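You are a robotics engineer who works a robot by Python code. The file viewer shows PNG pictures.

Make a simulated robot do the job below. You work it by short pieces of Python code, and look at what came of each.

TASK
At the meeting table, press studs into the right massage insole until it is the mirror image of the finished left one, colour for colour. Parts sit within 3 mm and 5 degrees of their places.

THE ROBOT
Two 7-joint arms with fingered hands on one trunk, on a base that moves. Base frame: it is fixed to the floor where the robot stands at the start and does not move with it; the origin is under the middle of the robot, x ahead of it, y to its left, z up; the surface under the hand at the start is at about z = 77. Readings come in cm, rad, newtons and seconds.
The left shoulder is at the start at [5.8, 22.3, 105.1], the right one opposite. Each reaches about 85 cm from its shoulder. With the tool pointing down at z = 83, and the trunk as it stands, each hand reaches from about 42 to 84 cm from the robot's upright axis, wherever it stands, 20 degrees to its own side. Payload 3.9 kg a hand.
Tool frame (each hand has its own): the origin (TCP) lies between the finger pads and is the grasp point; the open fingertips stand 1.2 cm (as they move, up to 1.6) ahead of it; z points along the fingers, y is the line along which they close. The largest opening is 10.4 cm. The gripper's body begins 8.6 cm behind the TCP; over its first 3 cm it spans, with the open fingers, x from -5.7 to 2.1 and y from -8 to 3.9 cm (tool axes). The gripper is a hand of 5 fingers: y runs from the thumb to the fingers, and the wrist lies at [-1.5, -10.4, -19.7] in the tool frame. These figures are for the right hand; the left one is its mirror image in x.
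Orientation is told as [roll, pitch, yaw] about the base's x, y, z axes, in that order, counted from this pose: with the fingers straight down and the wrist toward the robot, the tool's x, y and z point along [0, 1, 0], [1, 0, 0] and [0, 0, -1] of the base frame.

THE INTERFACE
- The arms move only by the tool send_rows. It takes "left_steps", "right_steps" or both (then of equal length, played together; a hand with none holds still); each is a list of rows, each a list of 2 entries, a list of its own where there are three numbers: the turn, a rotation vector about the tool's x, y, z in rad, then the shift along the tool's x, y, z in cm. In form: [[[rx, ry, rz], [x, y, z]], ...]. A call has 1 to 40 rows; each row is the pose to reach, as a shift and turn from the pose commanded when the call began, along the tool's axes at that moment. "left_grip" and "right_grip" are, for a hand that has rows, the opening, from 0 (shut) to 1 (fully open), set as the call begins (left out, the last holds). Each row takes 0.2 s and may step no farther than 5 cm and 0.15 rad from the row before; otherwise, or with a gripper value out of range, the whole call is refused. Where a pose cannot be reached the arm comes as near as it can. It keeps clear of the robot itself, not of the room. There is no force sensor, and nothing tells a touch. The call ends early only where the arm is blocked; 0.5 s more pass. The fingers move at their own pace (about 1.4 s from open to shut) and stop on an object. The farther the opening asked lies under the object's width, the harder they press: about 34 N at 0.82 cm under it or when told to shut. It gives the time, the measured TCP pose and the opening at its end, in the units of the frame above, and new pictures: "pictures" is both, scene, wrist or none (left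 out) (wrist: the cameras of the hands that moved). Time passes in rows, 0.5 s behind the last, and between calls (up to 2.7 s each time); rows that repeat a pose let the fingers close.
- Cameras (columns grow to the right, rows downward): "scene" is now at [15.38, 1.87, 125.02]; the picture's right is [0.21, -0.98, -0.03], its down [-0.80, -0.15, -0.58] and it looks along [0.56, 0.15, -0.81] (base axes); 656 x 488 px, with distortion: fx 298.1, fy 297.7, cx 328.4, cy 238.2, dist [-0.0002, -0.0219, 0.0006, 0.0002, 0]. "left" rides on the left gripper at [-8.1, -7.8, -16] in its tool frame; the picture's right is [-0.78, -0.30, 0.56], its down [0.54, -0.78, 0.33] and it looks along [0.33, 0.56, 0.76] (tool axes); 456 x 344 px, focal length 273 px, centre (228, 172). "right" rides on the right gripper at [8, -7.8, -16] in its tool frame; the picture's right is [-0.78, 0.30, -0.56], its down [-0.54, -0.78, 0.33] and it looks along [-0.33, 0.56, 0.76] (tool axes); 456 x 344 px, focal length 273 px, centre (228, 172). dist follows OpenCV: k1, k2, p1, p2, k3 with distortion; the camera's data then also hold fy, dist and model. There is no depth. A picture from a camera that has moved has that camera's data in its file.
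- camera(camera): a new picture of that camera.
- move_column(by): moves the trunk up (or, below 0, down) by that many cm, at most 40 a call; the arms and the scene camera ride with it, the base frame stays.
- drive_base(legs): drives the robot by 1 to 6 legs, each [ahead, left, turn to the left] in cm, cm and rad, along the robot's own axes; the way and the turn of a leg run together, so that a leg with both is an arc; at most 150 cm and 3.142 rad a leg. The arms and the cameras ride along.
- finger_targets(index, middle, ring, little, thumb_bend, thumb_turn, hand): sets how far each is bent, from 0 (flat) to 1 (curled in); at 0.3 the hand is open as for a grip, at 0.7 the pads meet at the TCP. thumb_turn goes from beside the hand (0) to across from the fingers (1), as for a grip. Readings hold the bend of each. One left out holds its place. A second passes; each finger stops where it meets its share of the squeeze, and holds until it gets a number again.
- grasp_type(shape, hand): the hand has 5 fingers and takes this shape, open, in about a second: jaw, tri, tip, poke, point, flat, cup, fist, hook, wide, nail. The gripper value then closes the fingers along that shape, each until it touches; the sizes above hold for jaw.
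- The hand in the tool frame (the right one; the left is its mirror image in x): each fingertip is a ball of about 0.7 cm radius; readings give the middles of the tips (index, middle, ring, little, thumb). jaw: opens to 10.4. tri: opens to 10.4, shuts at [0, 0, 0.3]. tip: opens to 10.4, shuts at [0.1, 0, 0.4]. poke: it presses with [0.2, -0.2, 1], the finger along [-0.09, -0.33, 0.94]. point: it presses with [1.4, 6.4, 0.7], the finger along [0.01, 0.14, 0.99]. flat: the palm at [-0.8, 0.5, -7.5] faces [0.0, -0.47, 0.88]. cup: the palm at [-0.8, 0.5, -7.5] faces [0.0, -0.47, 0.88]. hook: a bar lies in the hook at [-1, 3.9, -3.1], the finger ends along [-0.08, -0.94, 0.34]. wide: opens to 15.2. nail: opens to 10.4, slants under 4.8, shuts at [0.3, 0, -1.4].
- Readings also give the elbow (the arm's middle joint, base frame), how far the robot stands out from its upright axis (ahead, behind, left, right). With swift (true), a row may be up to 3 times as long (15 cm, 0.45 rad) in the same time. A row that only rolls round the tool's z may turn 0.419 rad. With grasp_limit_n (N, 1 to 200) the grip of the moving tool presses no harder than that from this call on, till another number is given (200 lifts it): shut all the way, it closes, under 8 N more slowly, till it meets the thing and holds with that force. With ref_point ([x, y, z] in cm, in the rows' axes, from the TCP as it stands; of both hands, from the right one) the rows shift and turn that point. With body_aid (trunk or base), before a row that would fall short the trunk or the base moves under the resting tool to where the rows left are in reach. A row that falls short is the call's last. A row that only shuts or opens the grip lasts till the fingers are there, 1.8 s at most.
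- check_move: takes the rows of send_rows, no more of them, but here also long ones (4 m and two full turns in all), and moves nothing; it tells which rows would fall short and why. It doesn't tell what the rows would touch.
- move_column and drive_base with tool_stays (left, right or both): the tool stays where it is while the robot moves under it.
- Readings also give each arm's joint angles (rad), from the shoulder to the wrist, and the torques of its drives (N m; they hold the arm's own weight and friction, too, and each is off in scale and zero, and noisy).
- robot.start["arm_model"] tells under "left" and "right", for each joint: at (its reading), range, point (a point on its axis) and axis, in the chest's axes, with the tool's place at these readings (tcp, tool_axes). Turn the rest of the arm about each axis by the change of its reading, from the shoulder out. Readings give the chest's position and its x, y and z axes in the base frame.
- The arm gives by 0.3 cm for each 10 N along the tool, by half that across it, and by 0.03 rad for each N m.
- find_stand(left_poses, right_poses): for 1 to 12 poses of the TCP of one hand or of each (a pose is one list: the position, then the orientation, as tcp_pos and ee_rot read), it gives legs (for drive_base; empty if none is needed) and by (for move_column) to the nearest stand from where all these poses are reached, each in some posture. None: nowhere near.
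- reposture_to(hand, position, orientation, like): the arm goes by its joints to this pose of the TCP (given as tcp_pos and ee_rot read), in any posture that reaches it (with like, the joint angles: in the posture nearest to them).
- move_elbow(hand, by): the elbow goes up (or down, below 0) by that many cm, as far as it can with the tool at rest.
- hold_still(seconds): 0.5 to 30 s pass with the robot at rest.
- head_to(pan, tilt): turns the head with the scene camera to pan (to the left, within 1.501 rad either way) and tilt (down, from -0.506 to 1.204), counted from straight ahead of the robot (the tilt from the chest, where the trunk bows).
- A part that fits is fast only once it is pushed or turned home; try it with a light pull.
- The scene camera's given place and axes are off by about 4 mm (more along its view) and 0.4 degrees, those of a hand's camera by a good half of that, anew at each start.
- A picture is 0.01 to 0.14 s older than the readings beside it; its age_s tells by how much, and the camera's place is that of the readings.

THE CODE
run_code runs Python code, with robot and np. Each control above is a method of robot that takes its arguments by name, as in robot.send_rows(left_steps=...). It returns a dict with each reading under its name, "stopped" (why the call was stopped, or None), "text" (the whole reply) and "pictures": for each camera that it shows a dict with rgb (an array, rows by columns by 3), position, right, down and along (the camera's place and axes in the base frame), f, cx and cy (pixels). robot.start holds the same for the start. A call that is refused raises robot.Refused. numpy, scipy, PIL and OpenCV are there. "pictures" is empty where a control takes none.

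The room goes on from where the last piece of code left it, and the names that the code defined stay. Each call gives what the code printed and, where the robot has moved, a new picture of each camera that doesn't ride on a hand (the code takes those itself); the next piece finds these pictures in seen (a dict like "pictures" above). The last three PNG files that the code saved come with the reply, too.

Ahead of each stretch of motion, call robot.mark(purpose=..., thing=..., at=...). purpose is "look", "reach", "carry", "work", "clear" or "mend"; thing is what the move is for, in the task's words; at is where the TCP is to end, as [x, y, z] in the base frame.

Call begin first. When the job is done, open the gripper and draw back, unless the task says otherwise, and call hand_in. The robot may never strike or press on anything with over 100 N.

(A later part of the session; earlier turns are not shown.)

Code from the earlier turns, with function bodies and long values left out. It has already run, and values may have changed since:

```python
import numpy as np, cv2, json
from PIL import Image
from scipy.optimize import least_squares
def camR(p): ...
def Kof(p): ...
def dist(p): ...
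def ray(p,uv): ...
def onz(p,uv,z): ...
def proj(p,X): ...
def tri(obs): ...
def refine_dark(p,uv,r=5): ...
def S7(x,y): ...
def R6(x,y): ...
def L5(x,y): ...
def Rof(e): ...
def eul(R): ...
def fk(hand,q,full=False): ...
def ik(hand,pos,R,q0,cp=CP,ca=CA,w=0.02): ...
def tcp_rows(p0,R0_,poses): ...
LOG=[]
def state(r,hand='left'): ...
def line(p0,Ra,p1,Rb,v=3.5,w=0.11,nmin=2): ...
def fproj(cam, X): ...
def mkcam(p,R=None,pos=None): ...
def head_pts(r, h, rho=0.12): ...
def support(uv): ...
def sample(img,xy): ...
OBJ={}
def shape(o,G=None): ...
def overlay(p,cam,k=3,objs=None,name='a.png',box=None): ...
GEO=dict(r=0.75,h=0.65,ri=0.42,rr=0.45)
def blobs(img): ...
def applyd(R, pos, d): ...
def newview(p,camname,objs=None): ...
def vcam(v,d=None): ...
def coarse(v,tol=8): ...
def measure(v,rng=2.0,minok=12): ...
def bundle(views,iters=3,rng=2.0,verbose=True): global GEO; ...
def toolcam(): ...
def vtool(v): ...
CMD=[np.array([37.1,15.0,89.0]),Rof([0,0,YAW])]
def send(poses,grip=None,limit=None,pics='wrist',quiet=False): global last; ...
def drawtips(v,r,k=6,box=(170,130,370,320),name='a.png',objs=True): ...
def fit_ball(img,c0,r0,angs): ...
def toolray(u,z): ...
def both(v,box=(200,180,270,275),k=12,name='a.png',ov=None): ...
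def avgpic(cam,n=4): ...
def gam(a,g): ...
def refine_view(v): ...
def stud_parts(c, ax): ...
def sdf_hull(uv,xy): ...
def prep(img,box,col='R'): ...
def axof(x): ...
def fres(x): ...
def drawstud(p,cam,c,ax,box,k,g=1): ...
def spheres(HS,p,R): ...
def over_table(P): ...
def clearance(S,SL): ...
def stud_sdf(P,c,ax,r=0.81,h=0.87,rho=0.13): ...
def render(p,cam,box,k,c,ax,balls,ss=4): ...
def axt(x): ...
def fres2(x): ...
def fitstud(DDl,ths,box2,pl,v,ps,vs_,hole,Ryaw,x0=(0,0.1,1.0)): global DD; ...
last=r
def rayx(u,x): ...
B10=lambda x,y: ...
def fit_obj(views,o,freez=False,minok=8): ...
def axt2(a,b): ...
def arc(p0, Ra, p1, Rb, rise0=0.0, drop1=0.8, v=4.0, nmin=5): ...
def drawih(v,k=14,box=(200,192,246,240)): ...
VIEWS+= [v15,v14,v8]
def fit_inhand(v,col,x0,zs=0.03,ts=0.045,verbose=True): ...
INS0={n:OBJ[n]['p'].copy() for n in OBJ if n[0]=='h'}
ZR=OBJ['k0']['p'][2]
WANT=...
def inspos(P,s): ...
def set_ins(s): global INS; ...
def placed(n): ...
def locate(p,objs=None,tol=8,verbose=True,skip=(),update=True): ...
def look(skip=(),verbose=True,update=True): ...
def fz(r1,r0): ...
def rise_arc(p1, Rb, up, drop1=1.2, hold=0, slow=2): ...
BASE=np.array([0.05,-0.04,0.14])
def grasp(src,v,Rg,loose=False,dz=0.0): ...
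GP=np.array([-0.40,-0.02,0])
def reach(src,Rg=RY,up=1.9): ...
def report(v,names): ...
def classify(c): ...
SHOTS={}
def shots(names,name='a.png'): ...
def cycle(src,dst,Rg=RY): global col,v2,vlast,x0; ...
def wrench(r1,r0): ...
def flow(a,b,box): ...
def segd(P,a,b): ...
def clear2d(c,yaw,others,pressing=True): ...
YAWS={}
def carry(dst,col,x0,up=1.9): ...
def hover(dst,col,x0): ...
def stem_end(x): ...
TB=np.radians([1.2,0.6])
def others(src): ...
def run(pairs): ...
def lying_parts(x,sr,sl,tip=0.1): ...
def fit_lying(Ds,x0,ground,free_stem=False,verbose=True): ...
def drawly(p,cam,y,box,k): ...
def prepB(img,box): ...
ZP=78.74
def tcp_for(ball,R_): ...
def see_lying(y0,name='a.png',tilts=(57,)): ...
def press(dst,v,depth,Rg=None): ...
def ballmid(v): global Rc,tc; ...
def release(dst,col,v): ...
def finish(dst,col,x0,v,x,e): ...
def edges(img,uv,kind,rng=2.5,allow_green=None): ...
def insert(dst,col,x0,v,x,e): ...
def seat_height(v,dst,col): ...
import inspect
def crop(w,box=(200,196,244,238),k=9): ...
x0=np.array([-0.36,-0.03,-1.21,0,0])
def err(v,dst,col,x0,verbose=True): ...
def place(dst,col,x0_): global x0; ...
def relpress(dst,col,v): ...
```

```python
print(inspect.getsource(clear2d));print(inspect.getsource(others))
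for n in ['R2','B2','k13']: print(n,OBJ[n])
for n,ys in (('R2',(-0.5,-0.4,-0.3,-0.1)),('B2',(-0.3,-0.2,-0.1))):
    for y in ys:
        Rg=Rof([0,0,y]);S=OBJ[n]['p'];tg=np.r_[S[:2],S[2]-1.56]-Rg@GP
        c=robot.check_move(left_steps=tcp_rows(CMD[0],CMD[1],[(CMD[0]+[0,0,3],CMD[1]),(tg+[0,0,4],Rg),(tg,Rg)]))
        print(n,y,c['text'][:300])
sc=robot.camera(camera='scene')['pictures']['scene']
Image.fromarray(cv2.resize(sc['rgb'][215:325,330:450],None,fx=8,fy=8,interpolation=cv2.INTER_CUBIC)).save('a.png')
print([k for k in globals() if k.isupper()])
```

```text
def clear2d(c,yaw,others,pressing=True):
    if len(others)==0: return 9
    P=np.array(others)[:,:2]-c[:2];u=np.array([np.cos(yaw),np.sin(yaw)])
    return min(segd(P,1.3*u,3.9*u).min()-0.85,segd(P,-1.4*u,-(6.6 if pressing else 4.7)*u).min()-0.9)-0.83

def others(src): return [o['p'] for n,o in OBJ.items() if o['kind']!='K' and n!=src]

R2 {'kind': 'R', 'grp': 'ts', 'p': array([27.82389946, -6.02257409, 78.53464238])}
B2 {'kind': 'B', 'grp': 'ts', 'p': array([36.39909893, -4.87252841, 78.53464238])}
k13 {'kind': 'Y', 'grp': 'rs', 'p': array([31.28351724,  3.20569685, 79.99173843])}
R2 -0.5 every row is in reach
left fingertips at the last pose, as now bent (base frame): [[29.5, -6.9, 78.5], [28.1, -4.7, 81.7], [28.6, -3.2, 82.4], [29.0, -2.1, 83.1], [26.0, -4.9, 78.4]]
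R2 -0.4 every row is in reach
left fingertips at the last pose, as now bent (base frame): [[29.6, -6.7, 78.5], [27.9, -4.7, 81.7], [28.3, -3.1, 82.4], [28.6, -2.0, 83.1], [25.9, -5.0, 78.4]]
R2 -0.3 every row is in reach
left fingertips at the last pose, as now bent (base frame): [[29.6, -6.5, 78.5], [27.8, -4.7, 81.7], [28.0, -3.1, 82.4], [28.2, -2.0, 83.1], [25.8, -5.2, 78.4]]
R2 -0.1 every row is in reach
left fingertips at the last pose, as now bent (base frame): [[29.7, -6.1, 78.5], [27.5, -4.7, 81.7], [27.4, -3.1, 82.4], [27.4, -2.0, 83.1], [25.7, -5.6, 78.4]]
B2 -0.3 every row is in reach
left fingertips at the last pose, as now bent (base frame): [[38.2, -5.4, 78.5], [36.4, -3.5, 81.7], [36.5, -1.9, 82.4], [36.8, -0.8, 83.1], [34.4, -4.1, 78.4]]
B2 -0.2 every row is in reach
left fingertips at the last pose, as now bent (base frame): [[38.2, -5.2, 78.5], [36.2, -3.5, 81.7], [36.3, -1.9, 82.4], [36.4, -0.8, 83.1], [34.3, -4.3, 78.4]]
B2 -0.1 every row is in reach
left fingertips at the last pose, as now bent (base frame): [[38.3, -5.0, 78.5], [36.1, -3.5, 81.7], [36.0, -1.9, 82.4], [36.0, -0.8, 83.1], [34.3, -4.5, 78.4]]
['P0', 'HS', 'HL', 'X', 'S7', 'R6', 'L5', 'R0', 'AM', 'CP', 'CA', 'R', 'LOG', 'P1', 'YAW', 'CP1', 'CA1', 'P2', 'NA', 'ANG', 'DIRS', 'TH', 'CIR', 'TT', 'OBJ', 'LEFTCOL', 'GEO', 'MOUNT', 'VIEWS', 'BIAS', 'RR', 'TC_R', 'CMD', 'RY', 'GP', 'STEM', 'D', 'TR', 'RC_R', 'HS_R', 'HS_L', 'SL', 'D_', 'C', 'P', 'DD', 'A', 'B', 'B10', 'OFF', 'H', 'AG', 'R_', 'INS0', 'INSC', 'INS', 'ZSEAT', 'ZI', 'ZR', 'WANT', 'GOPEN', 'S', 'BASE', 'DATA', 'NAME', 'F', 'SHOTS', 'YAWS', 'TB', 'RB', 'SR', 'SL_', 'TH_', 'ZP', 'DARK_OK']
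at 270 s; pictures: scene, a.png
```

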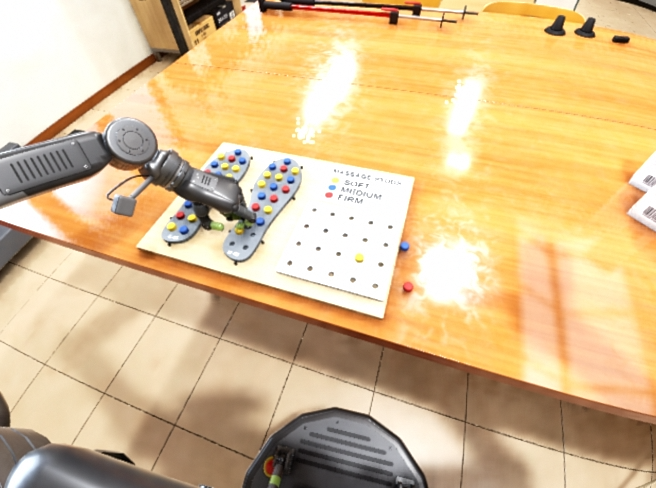

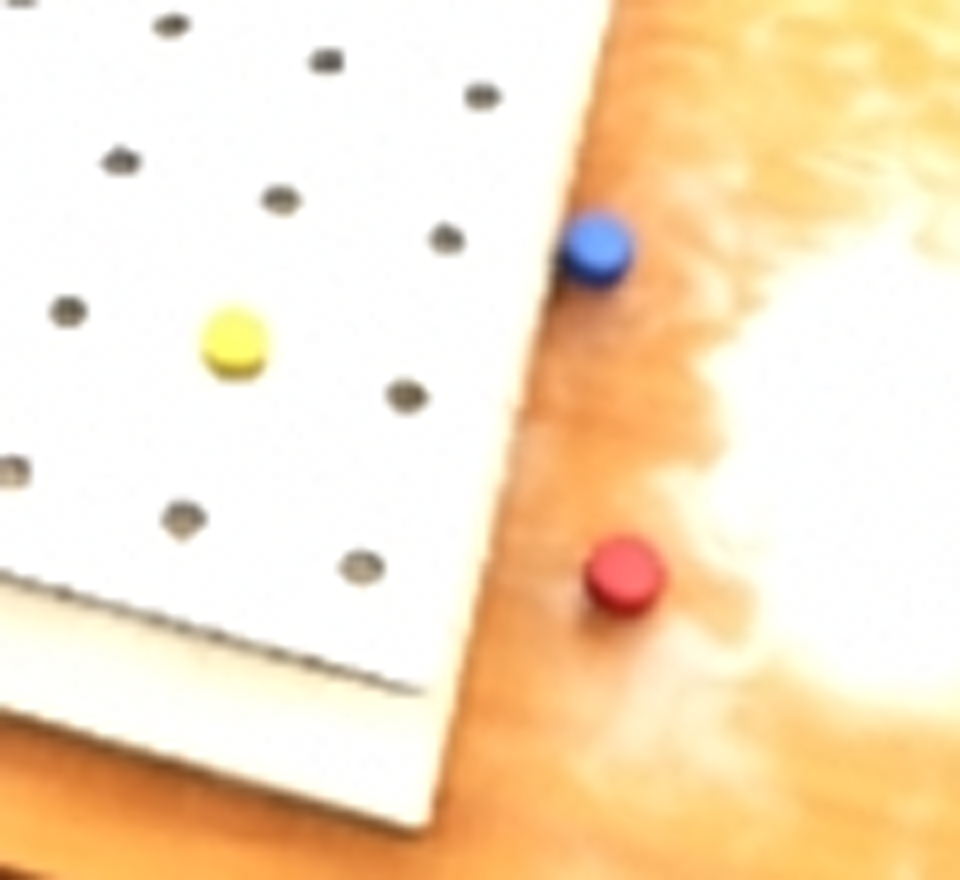

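```python
for i,(p_,R_,r_) in enumerate(LOG):
    if p_[2]<77.8: print(i,'t %.0f'%r_['time_s'],'cmd',p_.round(2),'read-cmd',(np.array(r_['left_tcp_pos'])-p_).round(2),'rot',r_['left_ee_rot'],'w',r_['left_gripper_width'],'idx',r_['left_fingertips'][0],'th',r_['left_fingertips'][4])
print([ (n,o['kind']) for n,o in OBJ.items() if n[0] not in 'hk'])
print(type(VIEWS),len(VIEWS),ZP if 'ZP' in globals() else None)
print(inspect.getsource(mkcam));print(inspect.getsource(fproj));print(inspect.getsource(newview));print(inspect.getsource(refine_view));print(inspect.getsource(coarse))
```

```text
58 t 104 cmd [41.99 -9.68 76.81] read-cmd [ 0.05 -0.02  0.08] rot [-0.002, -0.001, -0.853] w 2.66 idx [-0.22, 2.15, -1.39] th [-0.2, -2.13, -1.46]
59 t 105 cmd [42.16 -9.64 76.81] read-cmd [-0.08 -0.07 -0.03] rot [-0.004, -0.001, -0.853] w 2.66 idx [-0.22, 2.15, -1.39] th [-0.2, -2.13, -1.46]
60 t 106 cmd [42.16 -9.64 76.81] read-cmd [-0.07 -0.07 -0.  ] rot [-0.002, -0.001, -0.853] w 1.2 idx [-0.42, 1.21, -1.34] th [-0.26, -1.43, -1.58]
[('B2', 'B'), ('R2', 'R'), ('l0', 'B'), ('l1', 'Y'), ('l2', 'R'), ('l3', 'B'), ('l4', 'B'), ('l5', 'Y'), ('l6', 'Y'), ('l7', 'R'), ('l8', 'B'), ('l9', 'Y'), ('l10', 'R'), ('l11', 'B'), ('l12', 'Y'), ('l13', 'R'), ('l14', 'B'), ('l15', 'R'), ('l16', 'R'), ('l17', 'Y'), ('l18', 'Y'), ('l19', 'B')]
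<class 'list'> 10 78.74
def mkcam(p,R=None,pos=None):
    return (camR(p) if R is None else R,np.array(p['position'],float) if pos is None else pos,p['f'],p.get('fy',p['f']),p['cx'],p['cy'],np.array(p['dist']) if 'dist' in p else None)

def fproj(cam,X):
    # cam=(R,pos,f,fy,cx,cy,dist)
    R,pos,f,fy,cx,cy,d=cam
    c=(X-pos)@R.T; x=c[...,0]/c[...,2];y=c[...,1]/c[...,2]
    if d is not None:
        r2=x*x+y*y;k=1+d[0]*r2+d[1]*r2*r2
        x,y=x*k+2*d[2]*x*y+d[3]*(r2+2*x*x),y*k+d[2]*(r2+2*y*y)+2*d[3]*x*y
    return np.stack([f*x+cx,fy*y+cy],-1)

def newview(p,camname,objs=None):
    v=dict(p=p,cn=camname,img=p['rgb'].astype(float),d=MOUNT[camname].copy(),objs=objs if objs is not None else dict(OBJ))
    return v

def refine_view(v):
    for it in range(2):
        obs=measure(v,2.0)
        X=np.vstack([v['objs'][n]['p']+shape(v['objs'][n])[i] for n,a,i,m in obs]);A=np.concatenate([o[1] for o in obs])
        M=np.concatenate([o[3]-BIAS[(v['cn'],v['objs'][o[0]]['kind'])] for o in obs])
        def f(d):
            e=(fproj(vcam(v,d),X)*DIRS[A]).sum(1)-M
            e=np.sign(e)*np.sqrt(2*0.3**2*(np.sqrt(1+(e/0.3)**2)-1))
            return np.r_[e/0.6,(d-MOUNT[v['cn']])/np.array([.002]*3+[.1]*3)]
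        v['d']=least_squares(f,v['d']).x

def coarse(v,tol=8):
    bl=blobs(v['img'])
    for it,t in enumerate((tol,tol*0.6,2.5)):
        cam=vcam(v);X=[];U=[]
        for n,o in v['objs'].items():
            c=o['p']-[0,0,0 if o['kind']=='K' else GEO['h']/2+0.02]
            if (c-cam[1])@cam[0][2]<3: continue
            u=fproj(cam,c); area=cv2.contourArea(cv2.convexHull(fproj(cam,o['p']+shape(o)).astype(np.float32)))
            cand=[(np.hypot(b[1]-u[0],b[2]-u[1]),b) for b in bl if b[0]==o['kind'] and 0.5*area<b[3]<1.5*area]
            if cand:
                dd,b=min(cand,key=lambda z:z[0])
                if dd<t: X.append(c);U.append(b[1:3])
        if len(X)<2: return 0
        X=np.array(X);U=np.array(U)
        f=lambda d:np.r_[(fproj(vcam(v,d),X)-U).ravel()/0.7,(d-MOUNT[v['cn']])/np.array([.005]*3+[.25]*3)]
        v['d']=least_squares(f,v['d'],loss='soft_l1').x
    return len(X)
at 270 s; pictures: none, as the robot has not moved
```

```python
Rg=Rof([0,0,-0.35])
vR=reach('R2',Rg)
print(fit_obj([vR],OBJ['B2']))
overlay(vR['p'],vcam(vR),3,name='a.png');
```

```text
vis n 1/0 rms 9.00 tool [27.88 -5.62 78.25] off [-0.05 -0.01  0.16] vis-read [ 0.15 -0.08  0.22] ins [ 0.031  0.064 -0.   ]
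  over R2 moved [0.16 0.07 0.  ] 21 stud in tool [-0.28  0.21 -0.29]
(None, 0, 9)
at 275 s; pictures: scene, a.png
```

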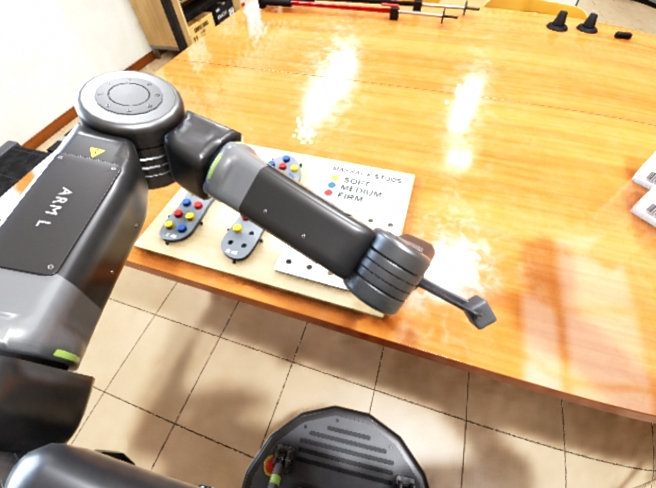

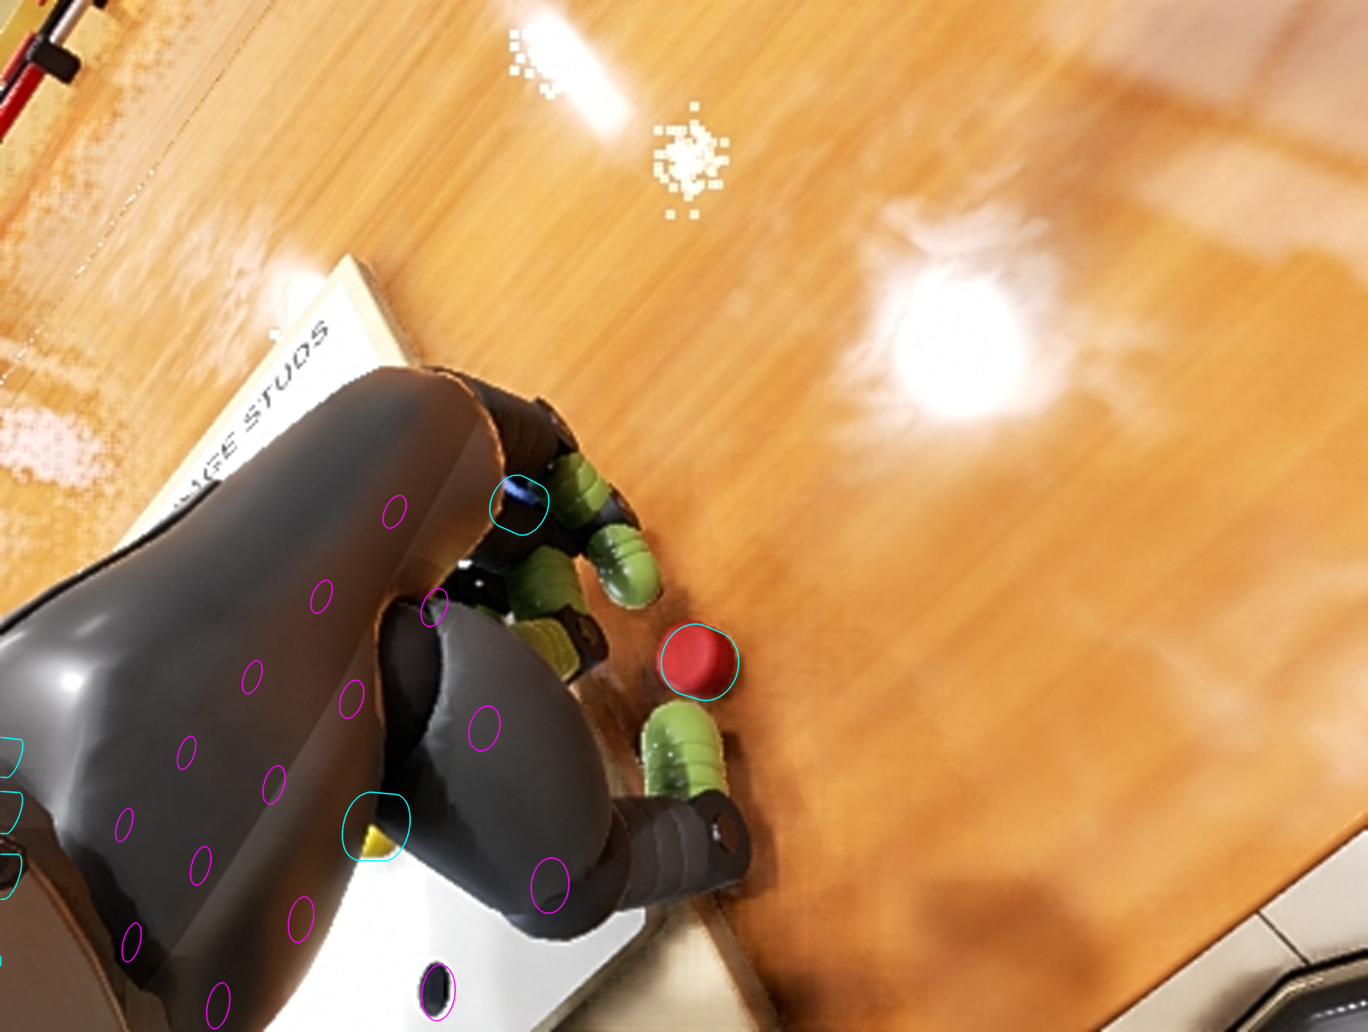

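```python
OBJ['R2']['p']=fit_obj([vR],OBJ['R2'])[0]
col,x0,v2,w=grasp('R2',vR,Rg,loose=True,dz=-0.02)
print(x0)
Image.fromarray(gam(crop(v2,(180,170,265,255),8),0.9)).save('b.png')
if np.abs(v2['ih'][3:]).max()>0.11 or abs(v2['ih'][0]+0.43)>0.22 or not 1.0<w<1.8: print('CHECK grasp')
else:
    vlast,ok=place('h17',col,x0);print(ok);shots(['h17'])
```

```text
down: off [-0.05 -0.01  0.16] -> [-0.05  0.04  0.1 ] stud in tool [-0.44  0.06 -1.63]
  shut: w 1.27 off [-0.05  0.02  0.09] centre by map [-0.43  0.05 -1.18]
  in hand [-0.54 -0.07 -1.18] tilt [-0.7 -0.8] stem end [-0.57 -0.04 -0.23] n 18 rms 0.18 b 0.18
[-0.54096403 -0.07184898 -1.18068276  0.          0.        ]
  vis n 14/2 rms 0.12 tool [33.25 25.03 79.26] off [-0.02  0.08  0.14] vis-read [ 0.1  -0.    0.18] ins [ 0.031  0.064 -0.   ]
  in hand [-0.63 -0.06 -1.19] tilt [2.1 2.5] stem end [-0.59 -0.08 -0.23] n 19 rms 0.28 b 0.28
  hover: w 1.03 stem end - hole [-0.116  0.086  0.279]
  refined z -1.14 err [-0.084  0.082  0.237]
  aligned: off [ 0.01 -0.02  0.04] tilt [2.2 2.6] err [-0.001 -0.048  0.013]
  inserted: off [ 0.   -0.02  0.12] tilt [2.8 1.6] err [-0.04  -0.009 -0.475] want -0.55 F 1.4 w 1.09 True
  height over seat 0.01036896953691885 0.05899023742167091
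  released: height over seat -0.09 side 0.02 tool z 79.86
  press: F 16.1 off [ 0.22 -0.16  0.85] tool z 79.27 stud in tool [-0.5   1.51 -0.78] seat err [-0.   -0.03] ins [-0.015  0.074  0.   ]
True
at 286 s; pictures: scene, b.png, a.png
```

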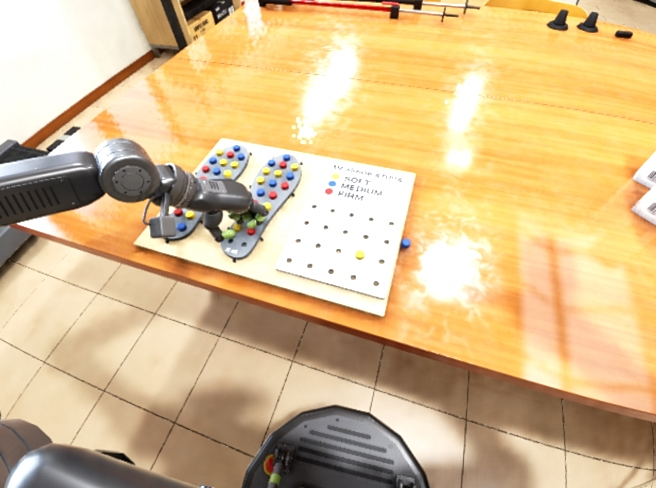

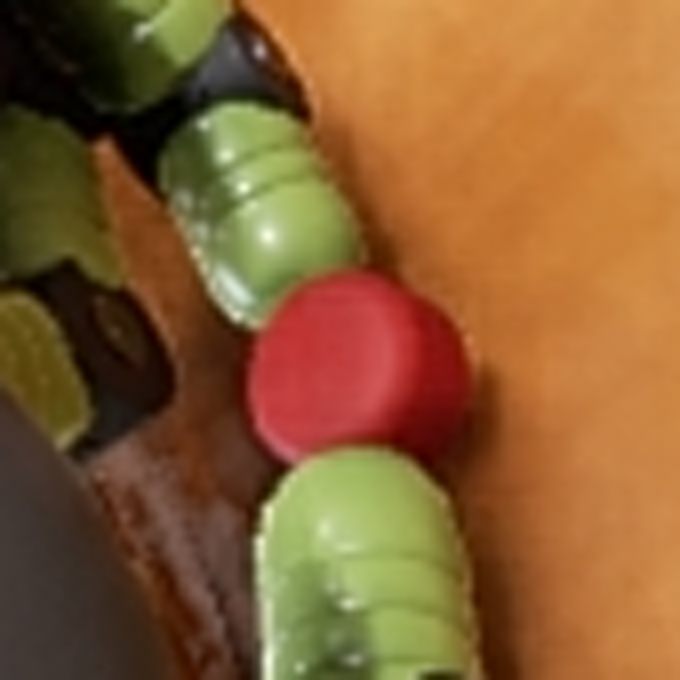

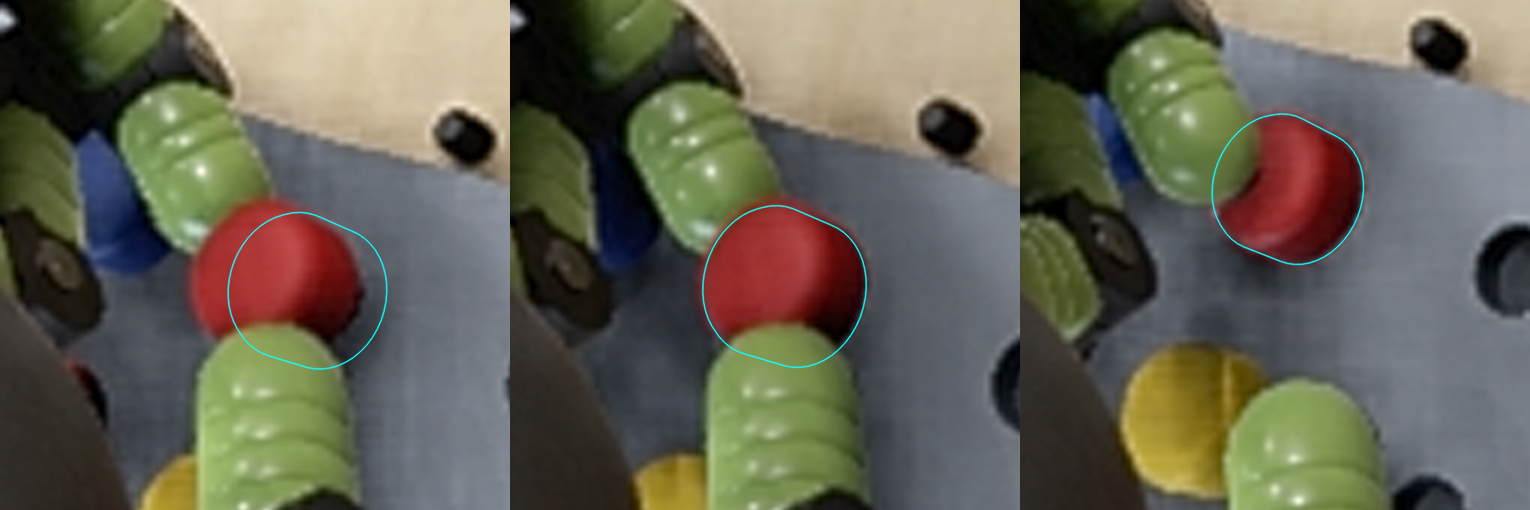

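```python
sc=robot.camera(camera='scene')['pictures']['scene']
vs=newview(sc,'scene');coarse(vs,6);refine_view(vs);cs=vcam(vs)
def back(cam,uv,z):
    s=least_squares(lambda q:fproj(cam,np.r_[q,z])-uv,[35,0]);return np.r_[s.x,z]
img=sc['rgb'].astype(float)
E=[]
for row in range(180,308,4):
    if 232<row<254: continue
    u0=415+(row-175)*(385-415)/(315-175);u0=int(round(u0))
    b=img[row,u0-6:u0+8,2];hi=b[:3].mean();lo=b[-4:].min();k=np.where(b<(hi+lo)/2)[0]
    if len(k)==0 or k[0]==0 or hi-lo<40: continue
    k=k[0];u=u0-6+k-1+(b[k-1]-(hi+lo)/2)/(b[k-1]-b[k]);E.append(back(cs,np.array([u,row]),78.3))
E=np.array(E);pe=np.polyfit(E[:,0],E[:,1],1);print('edge',pe,np.std(E[:,1]-np.polyval(pe,E[:,0])),len(E))
pb=fit_obj([vs],OBJ['B2']);print(pb,'gap centre-edge',np.polyval(pe,pb[0][0])-pb[0][1])
im=cv2.resize(vR['p']['rgb'],None,fx=8,fy=8,interpolation=cv2.INTER_CUBIC).copy()
for z,c in ((77.1,(0,0,255)),(77.5,(0,255,255)),(77.9,(0,255,0)),(78.3,(255,0,0))):
    for xx in np.arange(20,56,0.7):
        uv=(fproj(vcam(vR),np.array([xx,np.polyval(pe,xx),z]))+.5)*8-.5
        cv2.circle(im,tuple(np.round(uv).astype(int)),2,c,-1)
Image.fromarray(np.hstack([im[270*8:344*8,200*8:280*8],im[70*8:144*8,90*8:170*8]])).save('a.png')
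```

```text
edge [-0.10664439  0.03545334] 0.026440530102112638 27
(array([36.37571005, -4.80499055, 78.53464238]), 32, np.float64(0.34230400808254724)) gap centre-edge 0.961178451585921
at 286 s; pictures: a.png
```

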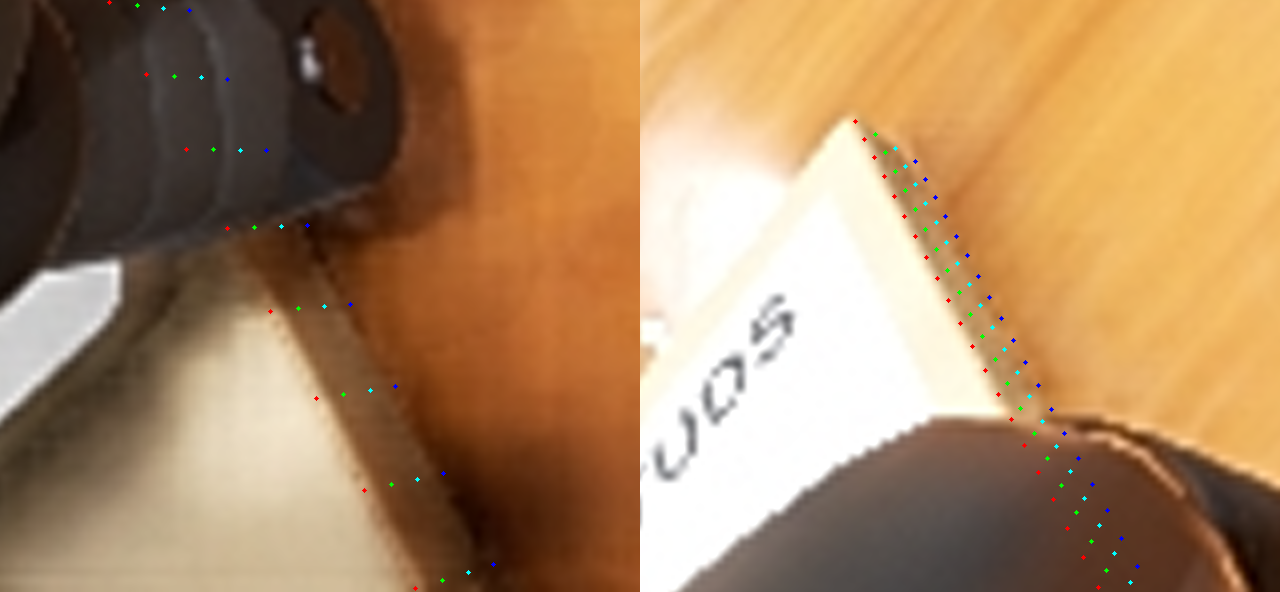

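```python
GP0=GP.copy();GP=np.array([-0.34,-0.02,0.0])
OBJ['B2']['p']=np.r_[(OBJ['B2']['p'][:2]+pb[0][:2])/2,OBJ['B2']['p'][2]]
Rg=Rof([0,0,-0.10])
vB=reach('B2',Rg)
im=overlay(vB['p'],vcam(vB),3,name=None)
for z,c in ((77.1,(0,0,255)),(78.15,(255,0,0))):
    for xx in np.arange(24,56,0.7):
        uv=(fproj(vcam(vB),np.array([xx,np.polyval(pe,xx),z]))+.5)*3-.5
        cv2.circle(im,tuple(np.round(uv).astype(int)),1,c,-1)
Image.fromarray(im).save('a.png')
Image.fromarray(gam(crop(vB,(180,170,280,300),7),0.8)).save('b.png')
```

```text
vis n 3/0 rms 0.31 tool [36.29 -4.64 78.22] off [-0.1  -0.18  0.14] vis-read [-0.15 -0.12  0.17] ins [-0.015  0.074  0.   ]
  over B2 moved [ 0.01 -0.03  0.  ] 20 stud in tool [-0.22  0.13 -0.31]
at 290 s; pictures: scene, a.png, b.png
```

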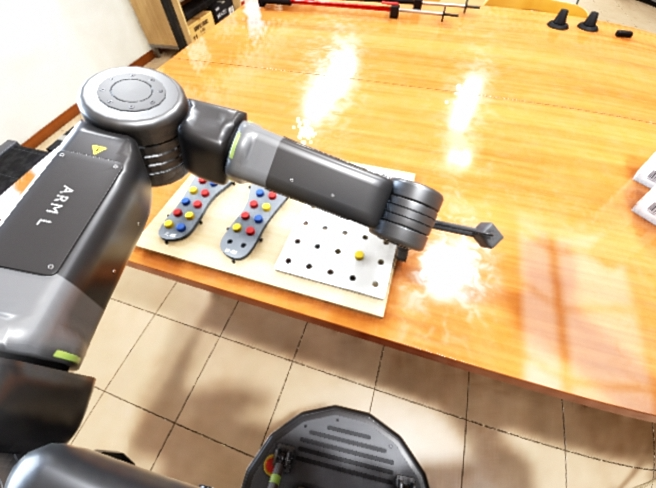

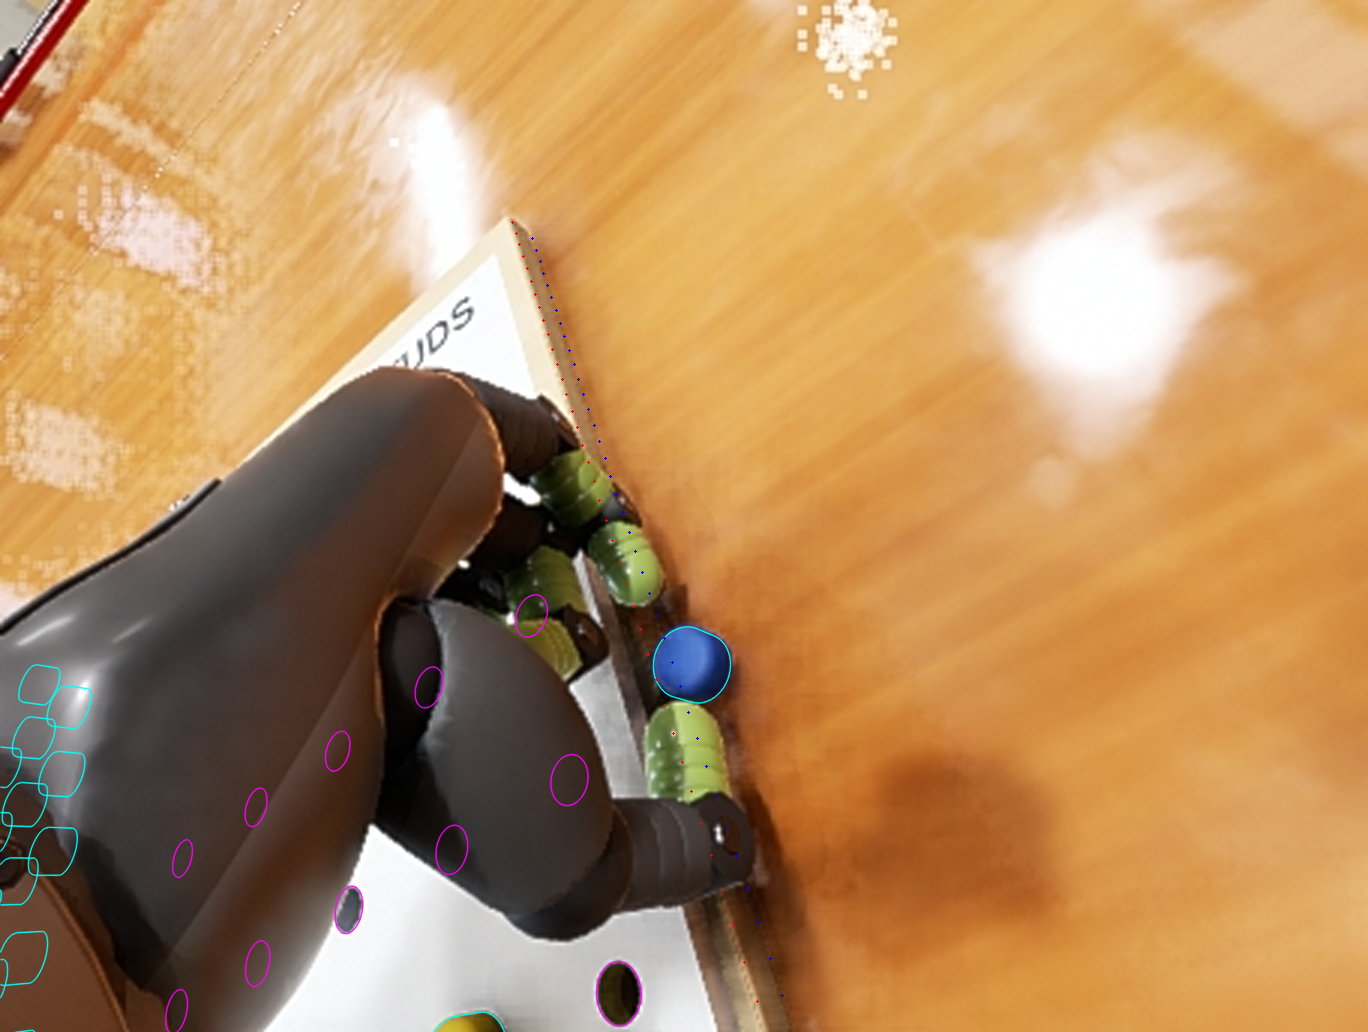

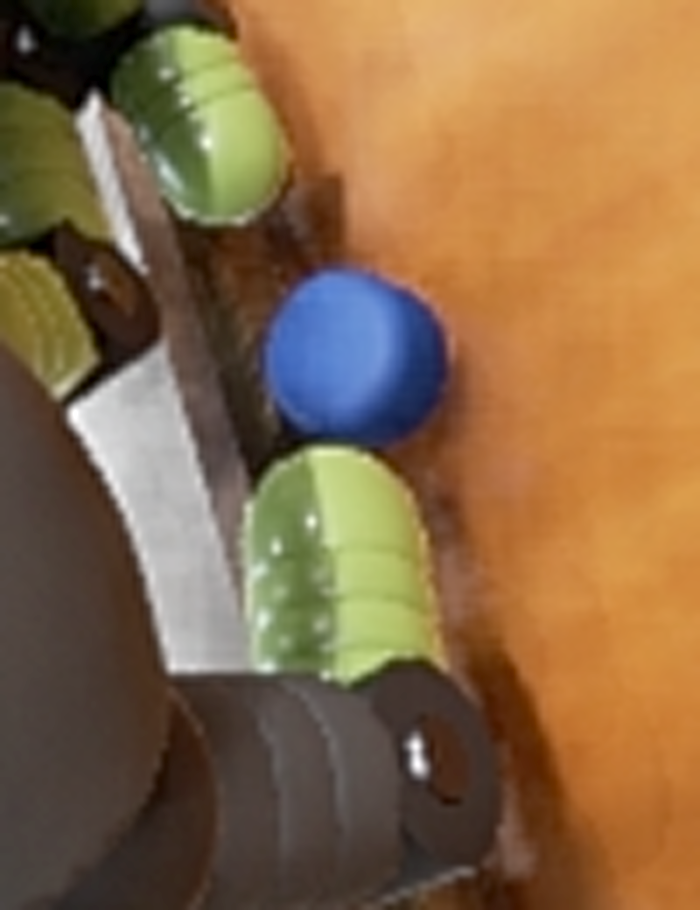

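```python
def grasp(src,v,Rg,loose=False,dz=0.0):
    o=OBJ[src];pk,n_,e_=fit_obj([v],o)
    assert pk is not None and n_>=10 and np.linalg.norm(pk-o['p'])<0.5,(pk,n_)
    if loose: o['p']=pk
    oe=BASE+0.6*(v['off']-BASE) if loose else BASE+0.4*(v['off']-BASE)
    tg=np.r_[pk[:2],pk[2]-1.56+dz]-Rg@GP-oe-[0,0,0 if loose else 0.1]
    p0=CMD[0].copy();n=2 if p0[2]-tg[2]<0.7 else 3;r0=last
    fr={2:((0.85,0.5),(1,1)),3:((0.8,0.25),(1,0.7),(1,1))}[n]
    r=send([(np.r_[p0[:2]+(tg-p0)[:2]*a,p0[2]+(tg-p0)[2]*b],Rg) for a,b in fr],quiet=True,pics=None)
    v1=look(verbose=False);st_=v1['tool'][1].T@(pk-v1['tool'][0]);print('  down: off',v['off'].round(2),'->',v1['off'].round(2),'stud in tool',st_.round(2),'F %.1f'%fz(r,r0),r['left_fingertips'])
    globals()['vdown']=v1
    assert v1['off'][2]<0.34 and fz(r,r0)<4.5,'touch'
    er=(st_-GP)[:2]
    if abs(er[0])>0.13 or abs(er[1])>(0.12 if loose else 0.22):
        r=send([(CMD[0]+Rg@np.r_[er,0],Rg)],quiet=True,pics=None)
        v1=look(verbose=False);st_=v1['tool'][1].T@(pk-v1['tool'][0]);print('  recentred',st_.round(2))
    r=send([(CMD[0].copy(),Rg)],grip=0.0,limit=5,quiet=True,pics=None)
    col=o['kind']
    if src[0]=='k': OBJ[src]=dict(kind='K',grp='rh',p=np.r_[o['p'][:2],ZR])
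    else: OBJ.pop(src)
    v2=look(skip=(src,),verbose=False)
    c=v2['tool'][1].T@(pk-[0,0,GEO['h']/2]-v2['tool'][0])
    print('  shut: w',r['left_gripper_width'],'off',v2['off'].round(2),'centre by map',c.round(2))
    x=fit_inhand(v2,col,np.r_[c,0,0])
    return col,np.r_[x[:2],c[2]+(0 if loose else 0.03),0,0],v2,r['left_gripper_width']
col,x0,v2,w=grasp('B2',vB,Rg,loose=True,dz=0.04)
GP=GP0
Image.fromarray(gam(np.hstack([crop(vdown,(180,170,280,300),6),crop(v2,(180,170,280,300),6)]),0.8)).save('b.png')
```

```text
down: off [-0.1  -0.18  0.14] -> [-0.07 -0.05  0.25] stud in tool [-0.41  0.01 -1.41] F -0.5 [[-0.27, 2.06, -1.28], [0.88, -0.34, -4.66], [2.45, -0.69, -5.51], [3.69, -0.8, -6.19], [-0.24, -2.04, -1.48]]
  shut: w 1.07 off [-0.07 -0.05  0.29] centre by map [-0.41  0.01 -0.91]
  in hand [-0.34 -0.02 -0.91] tilt [1.6 1.4] stem end [-0.33 -0.02  0.04] n 23 rms 0.27 b 0.41
at 293 s; pictures: scene, b.png
```

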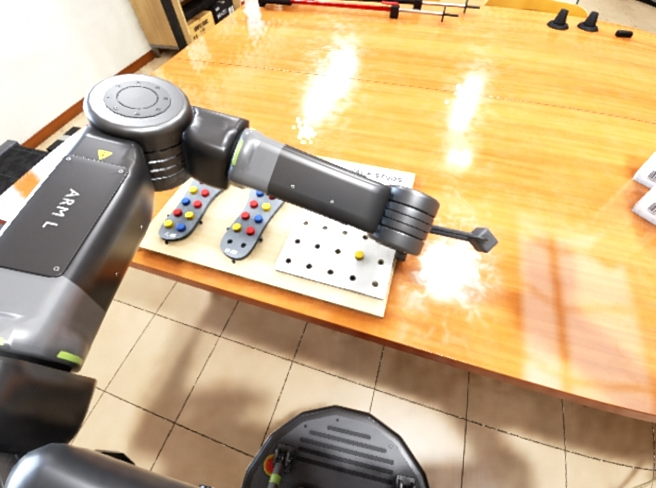

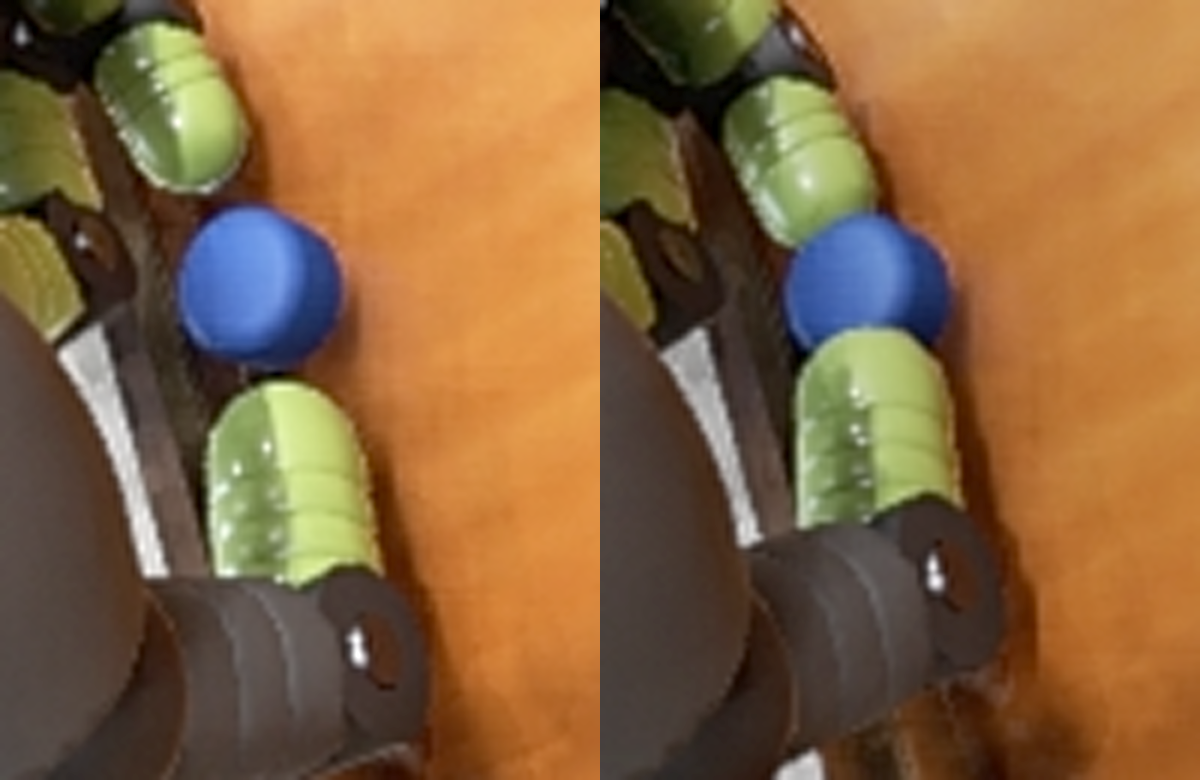

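```python
print(np.array(last['left_tcp_pos'])-CMD[0],last['left_fingertips'])
x0=np.array([-0.40,-0.07,-1.04,0,0])
Rh=Rof([0,0,YAWS['h18']])
robot.mark(purpose='carry',thing='blue stud',at=(OBJ['h18']['p']+[0,0,-0.53]-Rh@stem_end(x0)).round(1).tolist())
p0=CMD[0].copy()
r=send([(p0+[0,0,0.7],Rg),(p0+[0,-0.03,1.5],Rg)],pics=None)
v=look();x=fit_inhand(v,'B',x0)
Image.fromarray(gam(np.hstack([crop(v2,(180,170,265,255),7),crop(v,(180,170,265,255),7)]),0.8)).save('b.png')
if x is not None and np.abs(x[:2]-x0[:2]).max()<0.12 and np.abs(x[3:]).max()<0.09 and r['left_gripper_width']>0.9:
    vlast,ok=place('h18','B',np.r_[x[:2],-1.04,0,0]);print(ok);shots(['h18'])
```

```text
[-0.0414568   0.00143659  0.1433238 ] [[-0.27, 1.27, -1.28], [0.79, -0.26, -5.3], [2.52, -0.65, -6.08], [3.61, -0.74, -6.62], [-0.29, -1.47, -1.53]]
t 293.6 stop None cmd [36.49 -4.44 78.38] read [36.39, -4.49, 78.3] [0.0, 0.005, -0.101] w 1.03 tips [-0.27, 1.27, -1.28] [-0.29, -1.47, -1.53] [0.74, 1.0, 1.0, 1.0, 0.5, 1.0]
  vis n 2/0 rms 0.14 tool [36.34 -4.59 78.47] off [-0.15 -0.15  0.09] vis-read [-0.05 -0.1   0.17] ins [-0.015  0.074  0.   ]
  in hand [-0.43 -0.09 -1.04] tilt [-0.5  2.2] stem end [-0.41 -0.06 -0.09] n 24 rms 0.47 b 0.16
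  vis n 19/1 rms 0.12 tool [30.49 27.95 79.3 ] off [0.07 0.04 0.04] vis-read [ 0.07 -0.03  0.17] ins [-0.015  0.074  0.   ]
  in hand [-0.48 -0.11 -1.04] tilt [1.7 1. ] stem end [-0.48 -0.11 -0.08] n 11 rms 0.22 b -0.07
  hover: w 1.02 stem end - hole [-0.024  0.099  0.165]
  refined z -0.94 err [0.037 0.049 0.063]
  aligned: off [-0.03  0.03  0.05] tilt [1.5 1.3] err [-0.087  0.023  0.076]
  aligned: off [-0.01  0.02  0.05] tilt [1.7 1.1] err [-0.026  0.014  0.078]
  inserted: off [ 0.02 -0.04  0.08] tilt [1.7 1.1] err [ 0.032 -0.053 -0.537] want -0.57 F 0.1 w 1.04 True
  height over seat 0.09621256610614673 0.0239593623745157
  released: height over seat 0.08 side 0.0 tool z 79.81
  press: F 15.3 off [ 0.1  -0.16  0.84] tool z 79.30 stud in tool [-0.44  1.66 -0.74] seat err [0.02 0.  ] ins [-0.015  0.074  0.   ]
True
at 304 s; pictures: scene, b.png, a.png
```

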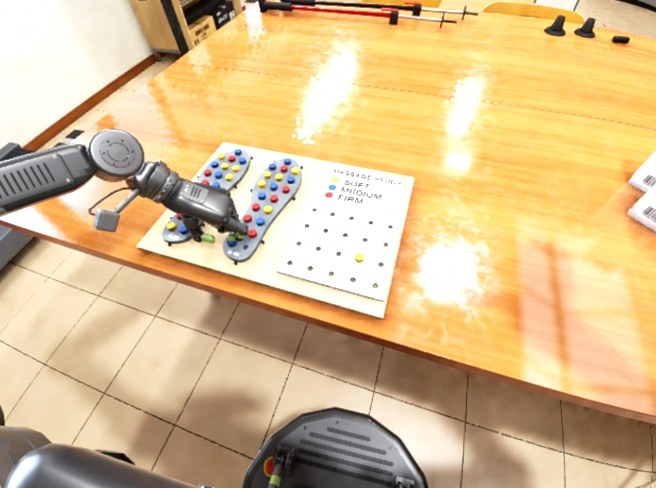

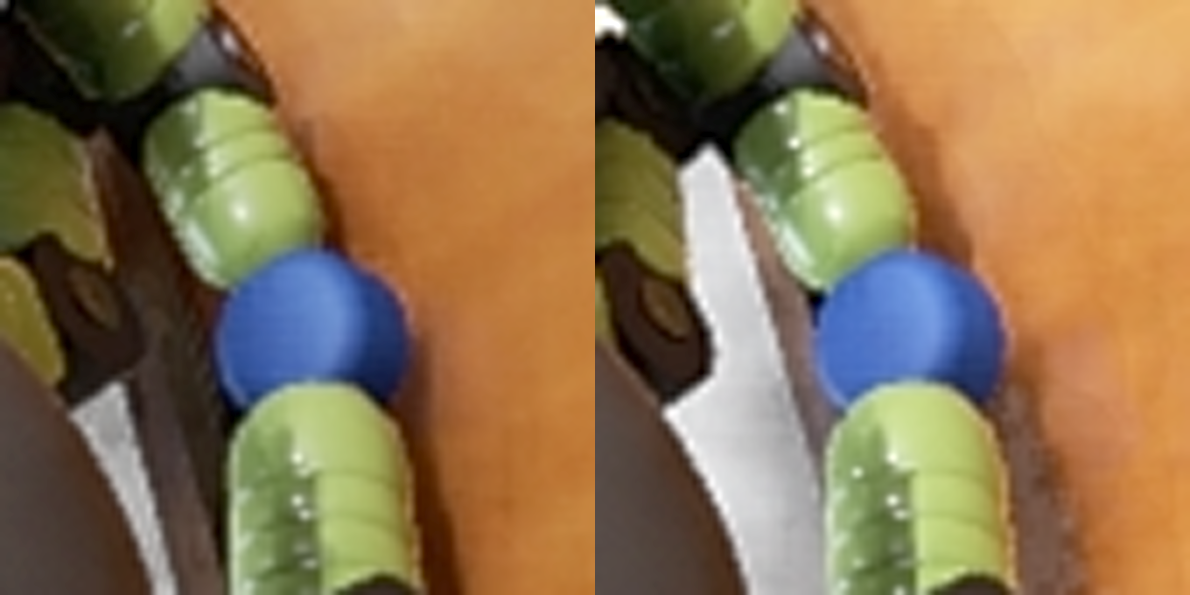

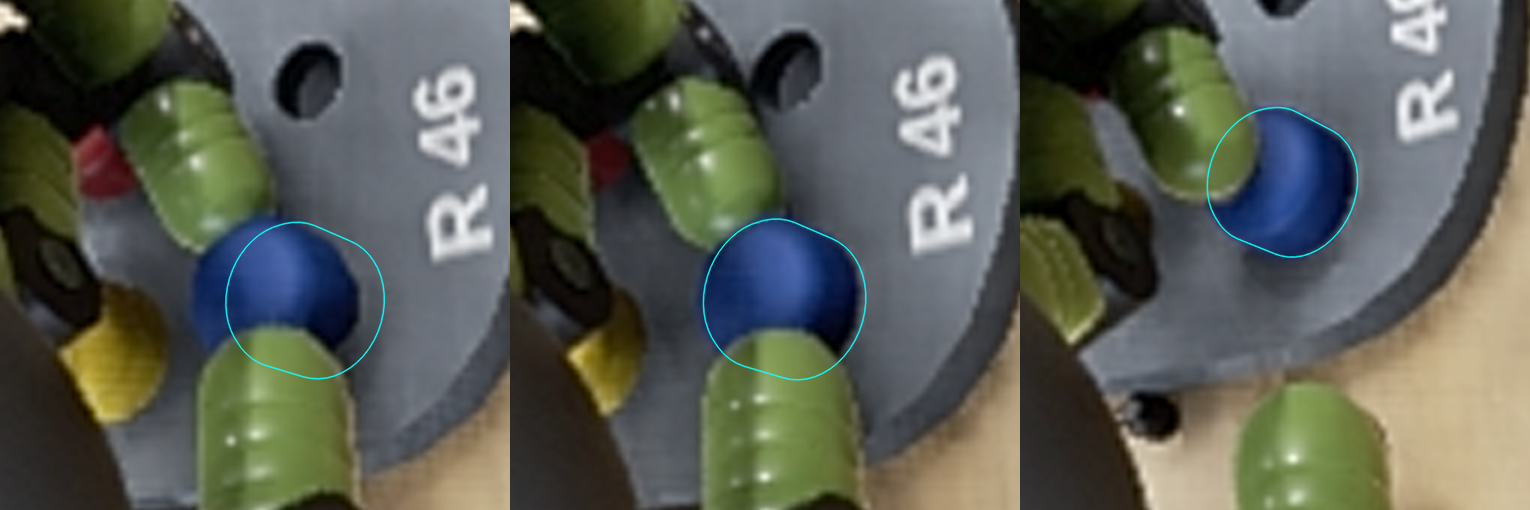

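```python
Rg=Rof([0,0,-0.88])
v=reach('k13',Rg)
col,x0,v2,w=grasp('k13',v,Rg)
assert np.abs(v2['ih'][3:]).max()<0.11 and abs(v2['ih'][0]+0.43)<0.22
dst='h19';Rh=Rof([0,0,YAWS[dst]])
tg=OBJ[dst]['p']+[0,0,0.27]-Rh@stem_end(x0)
robot.mark(purpose='carry',thing='yellow stud',at=(tg-[0,0,0.8]).round(1).tolist())
r=send(rise_arc(tg-BASE+[0,0,1.75],Rh,1.9,drop1=0.5,slow=2)[:-2]+[(tg-BASE+[0,0,1.75],Rh)],quiet=True,pics=None)
vT=look(skip=(dst,));pk,n_,e_=fit_obj([vT],OBJ[dst]);print(pk,n_,e_,OBJ[dst]['p'])
print([o[0] for o in vT['obs']])
x=fit_inhand(vT,col,x0)
overlay(vT['p'],vcam(vT),6,name='a.png',box=(150,150,310,300));
```

```text
vis n 8/0 rms 0.14 tool [31.5   3.46 78.67] off [-0.05 -0.03  0.03] vis-read [ 0.06 -0.06  0.03] ins [-0.015  0.074  0.   ]
  over k13 moved [-0.   -0.01  0.  ] 32 stud in tool [-0.34  0.06 -1.32]
  down: off [-0.05 -0.03  0.03] -> [-0.04 -0.1   0.19] stud in tool [-0.33 -0.03 -1.57] F 2.3 [[-0.19, 1.98, -1.44], [0.87, -0.31, -4.65], [2.43, -0.71, -5.5], [3.57, -0.82, -6.21], [-0.25, -2.09, -1.45]]
  shut: w 1.4 off [-0.01 -0.1   0.13] centre by map [-0.34 -0.06 -1.17]
  in hand [-0.33 -0.04 -1.17] tilt [1.2 2.3] stem end [-0.3  -0.04 -0.21] n 24 rms 0.22 b 0.00
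  vis n 15/0 rms 0.11 tool [29.76 25.21 80.86] off [-0.19  0.01 -0.05] vis-read [0.07 0.07 0.05] ins [-0.015  0.074  0.   ]
[29.79505413 24.82996401 79.2137852 ] 19 0.4038755523878438 [29.7156618  24.98452937 79.2137852 ]
['k0', 'k1', 'k2', 'k3', 'k6', 'k7', 'k8', 'k10', 'k11', 'k12', 'k13', 'k15', 'k16', 'k17', 'k5']
  in hand [-0.32 -0.04 -1.14] tilt [1.6 4.7] stem end [-0.25 -0.04 -0.18] n 19 rms 0.22 b -0.04
at 313 s; pictures: scene, a.png
```

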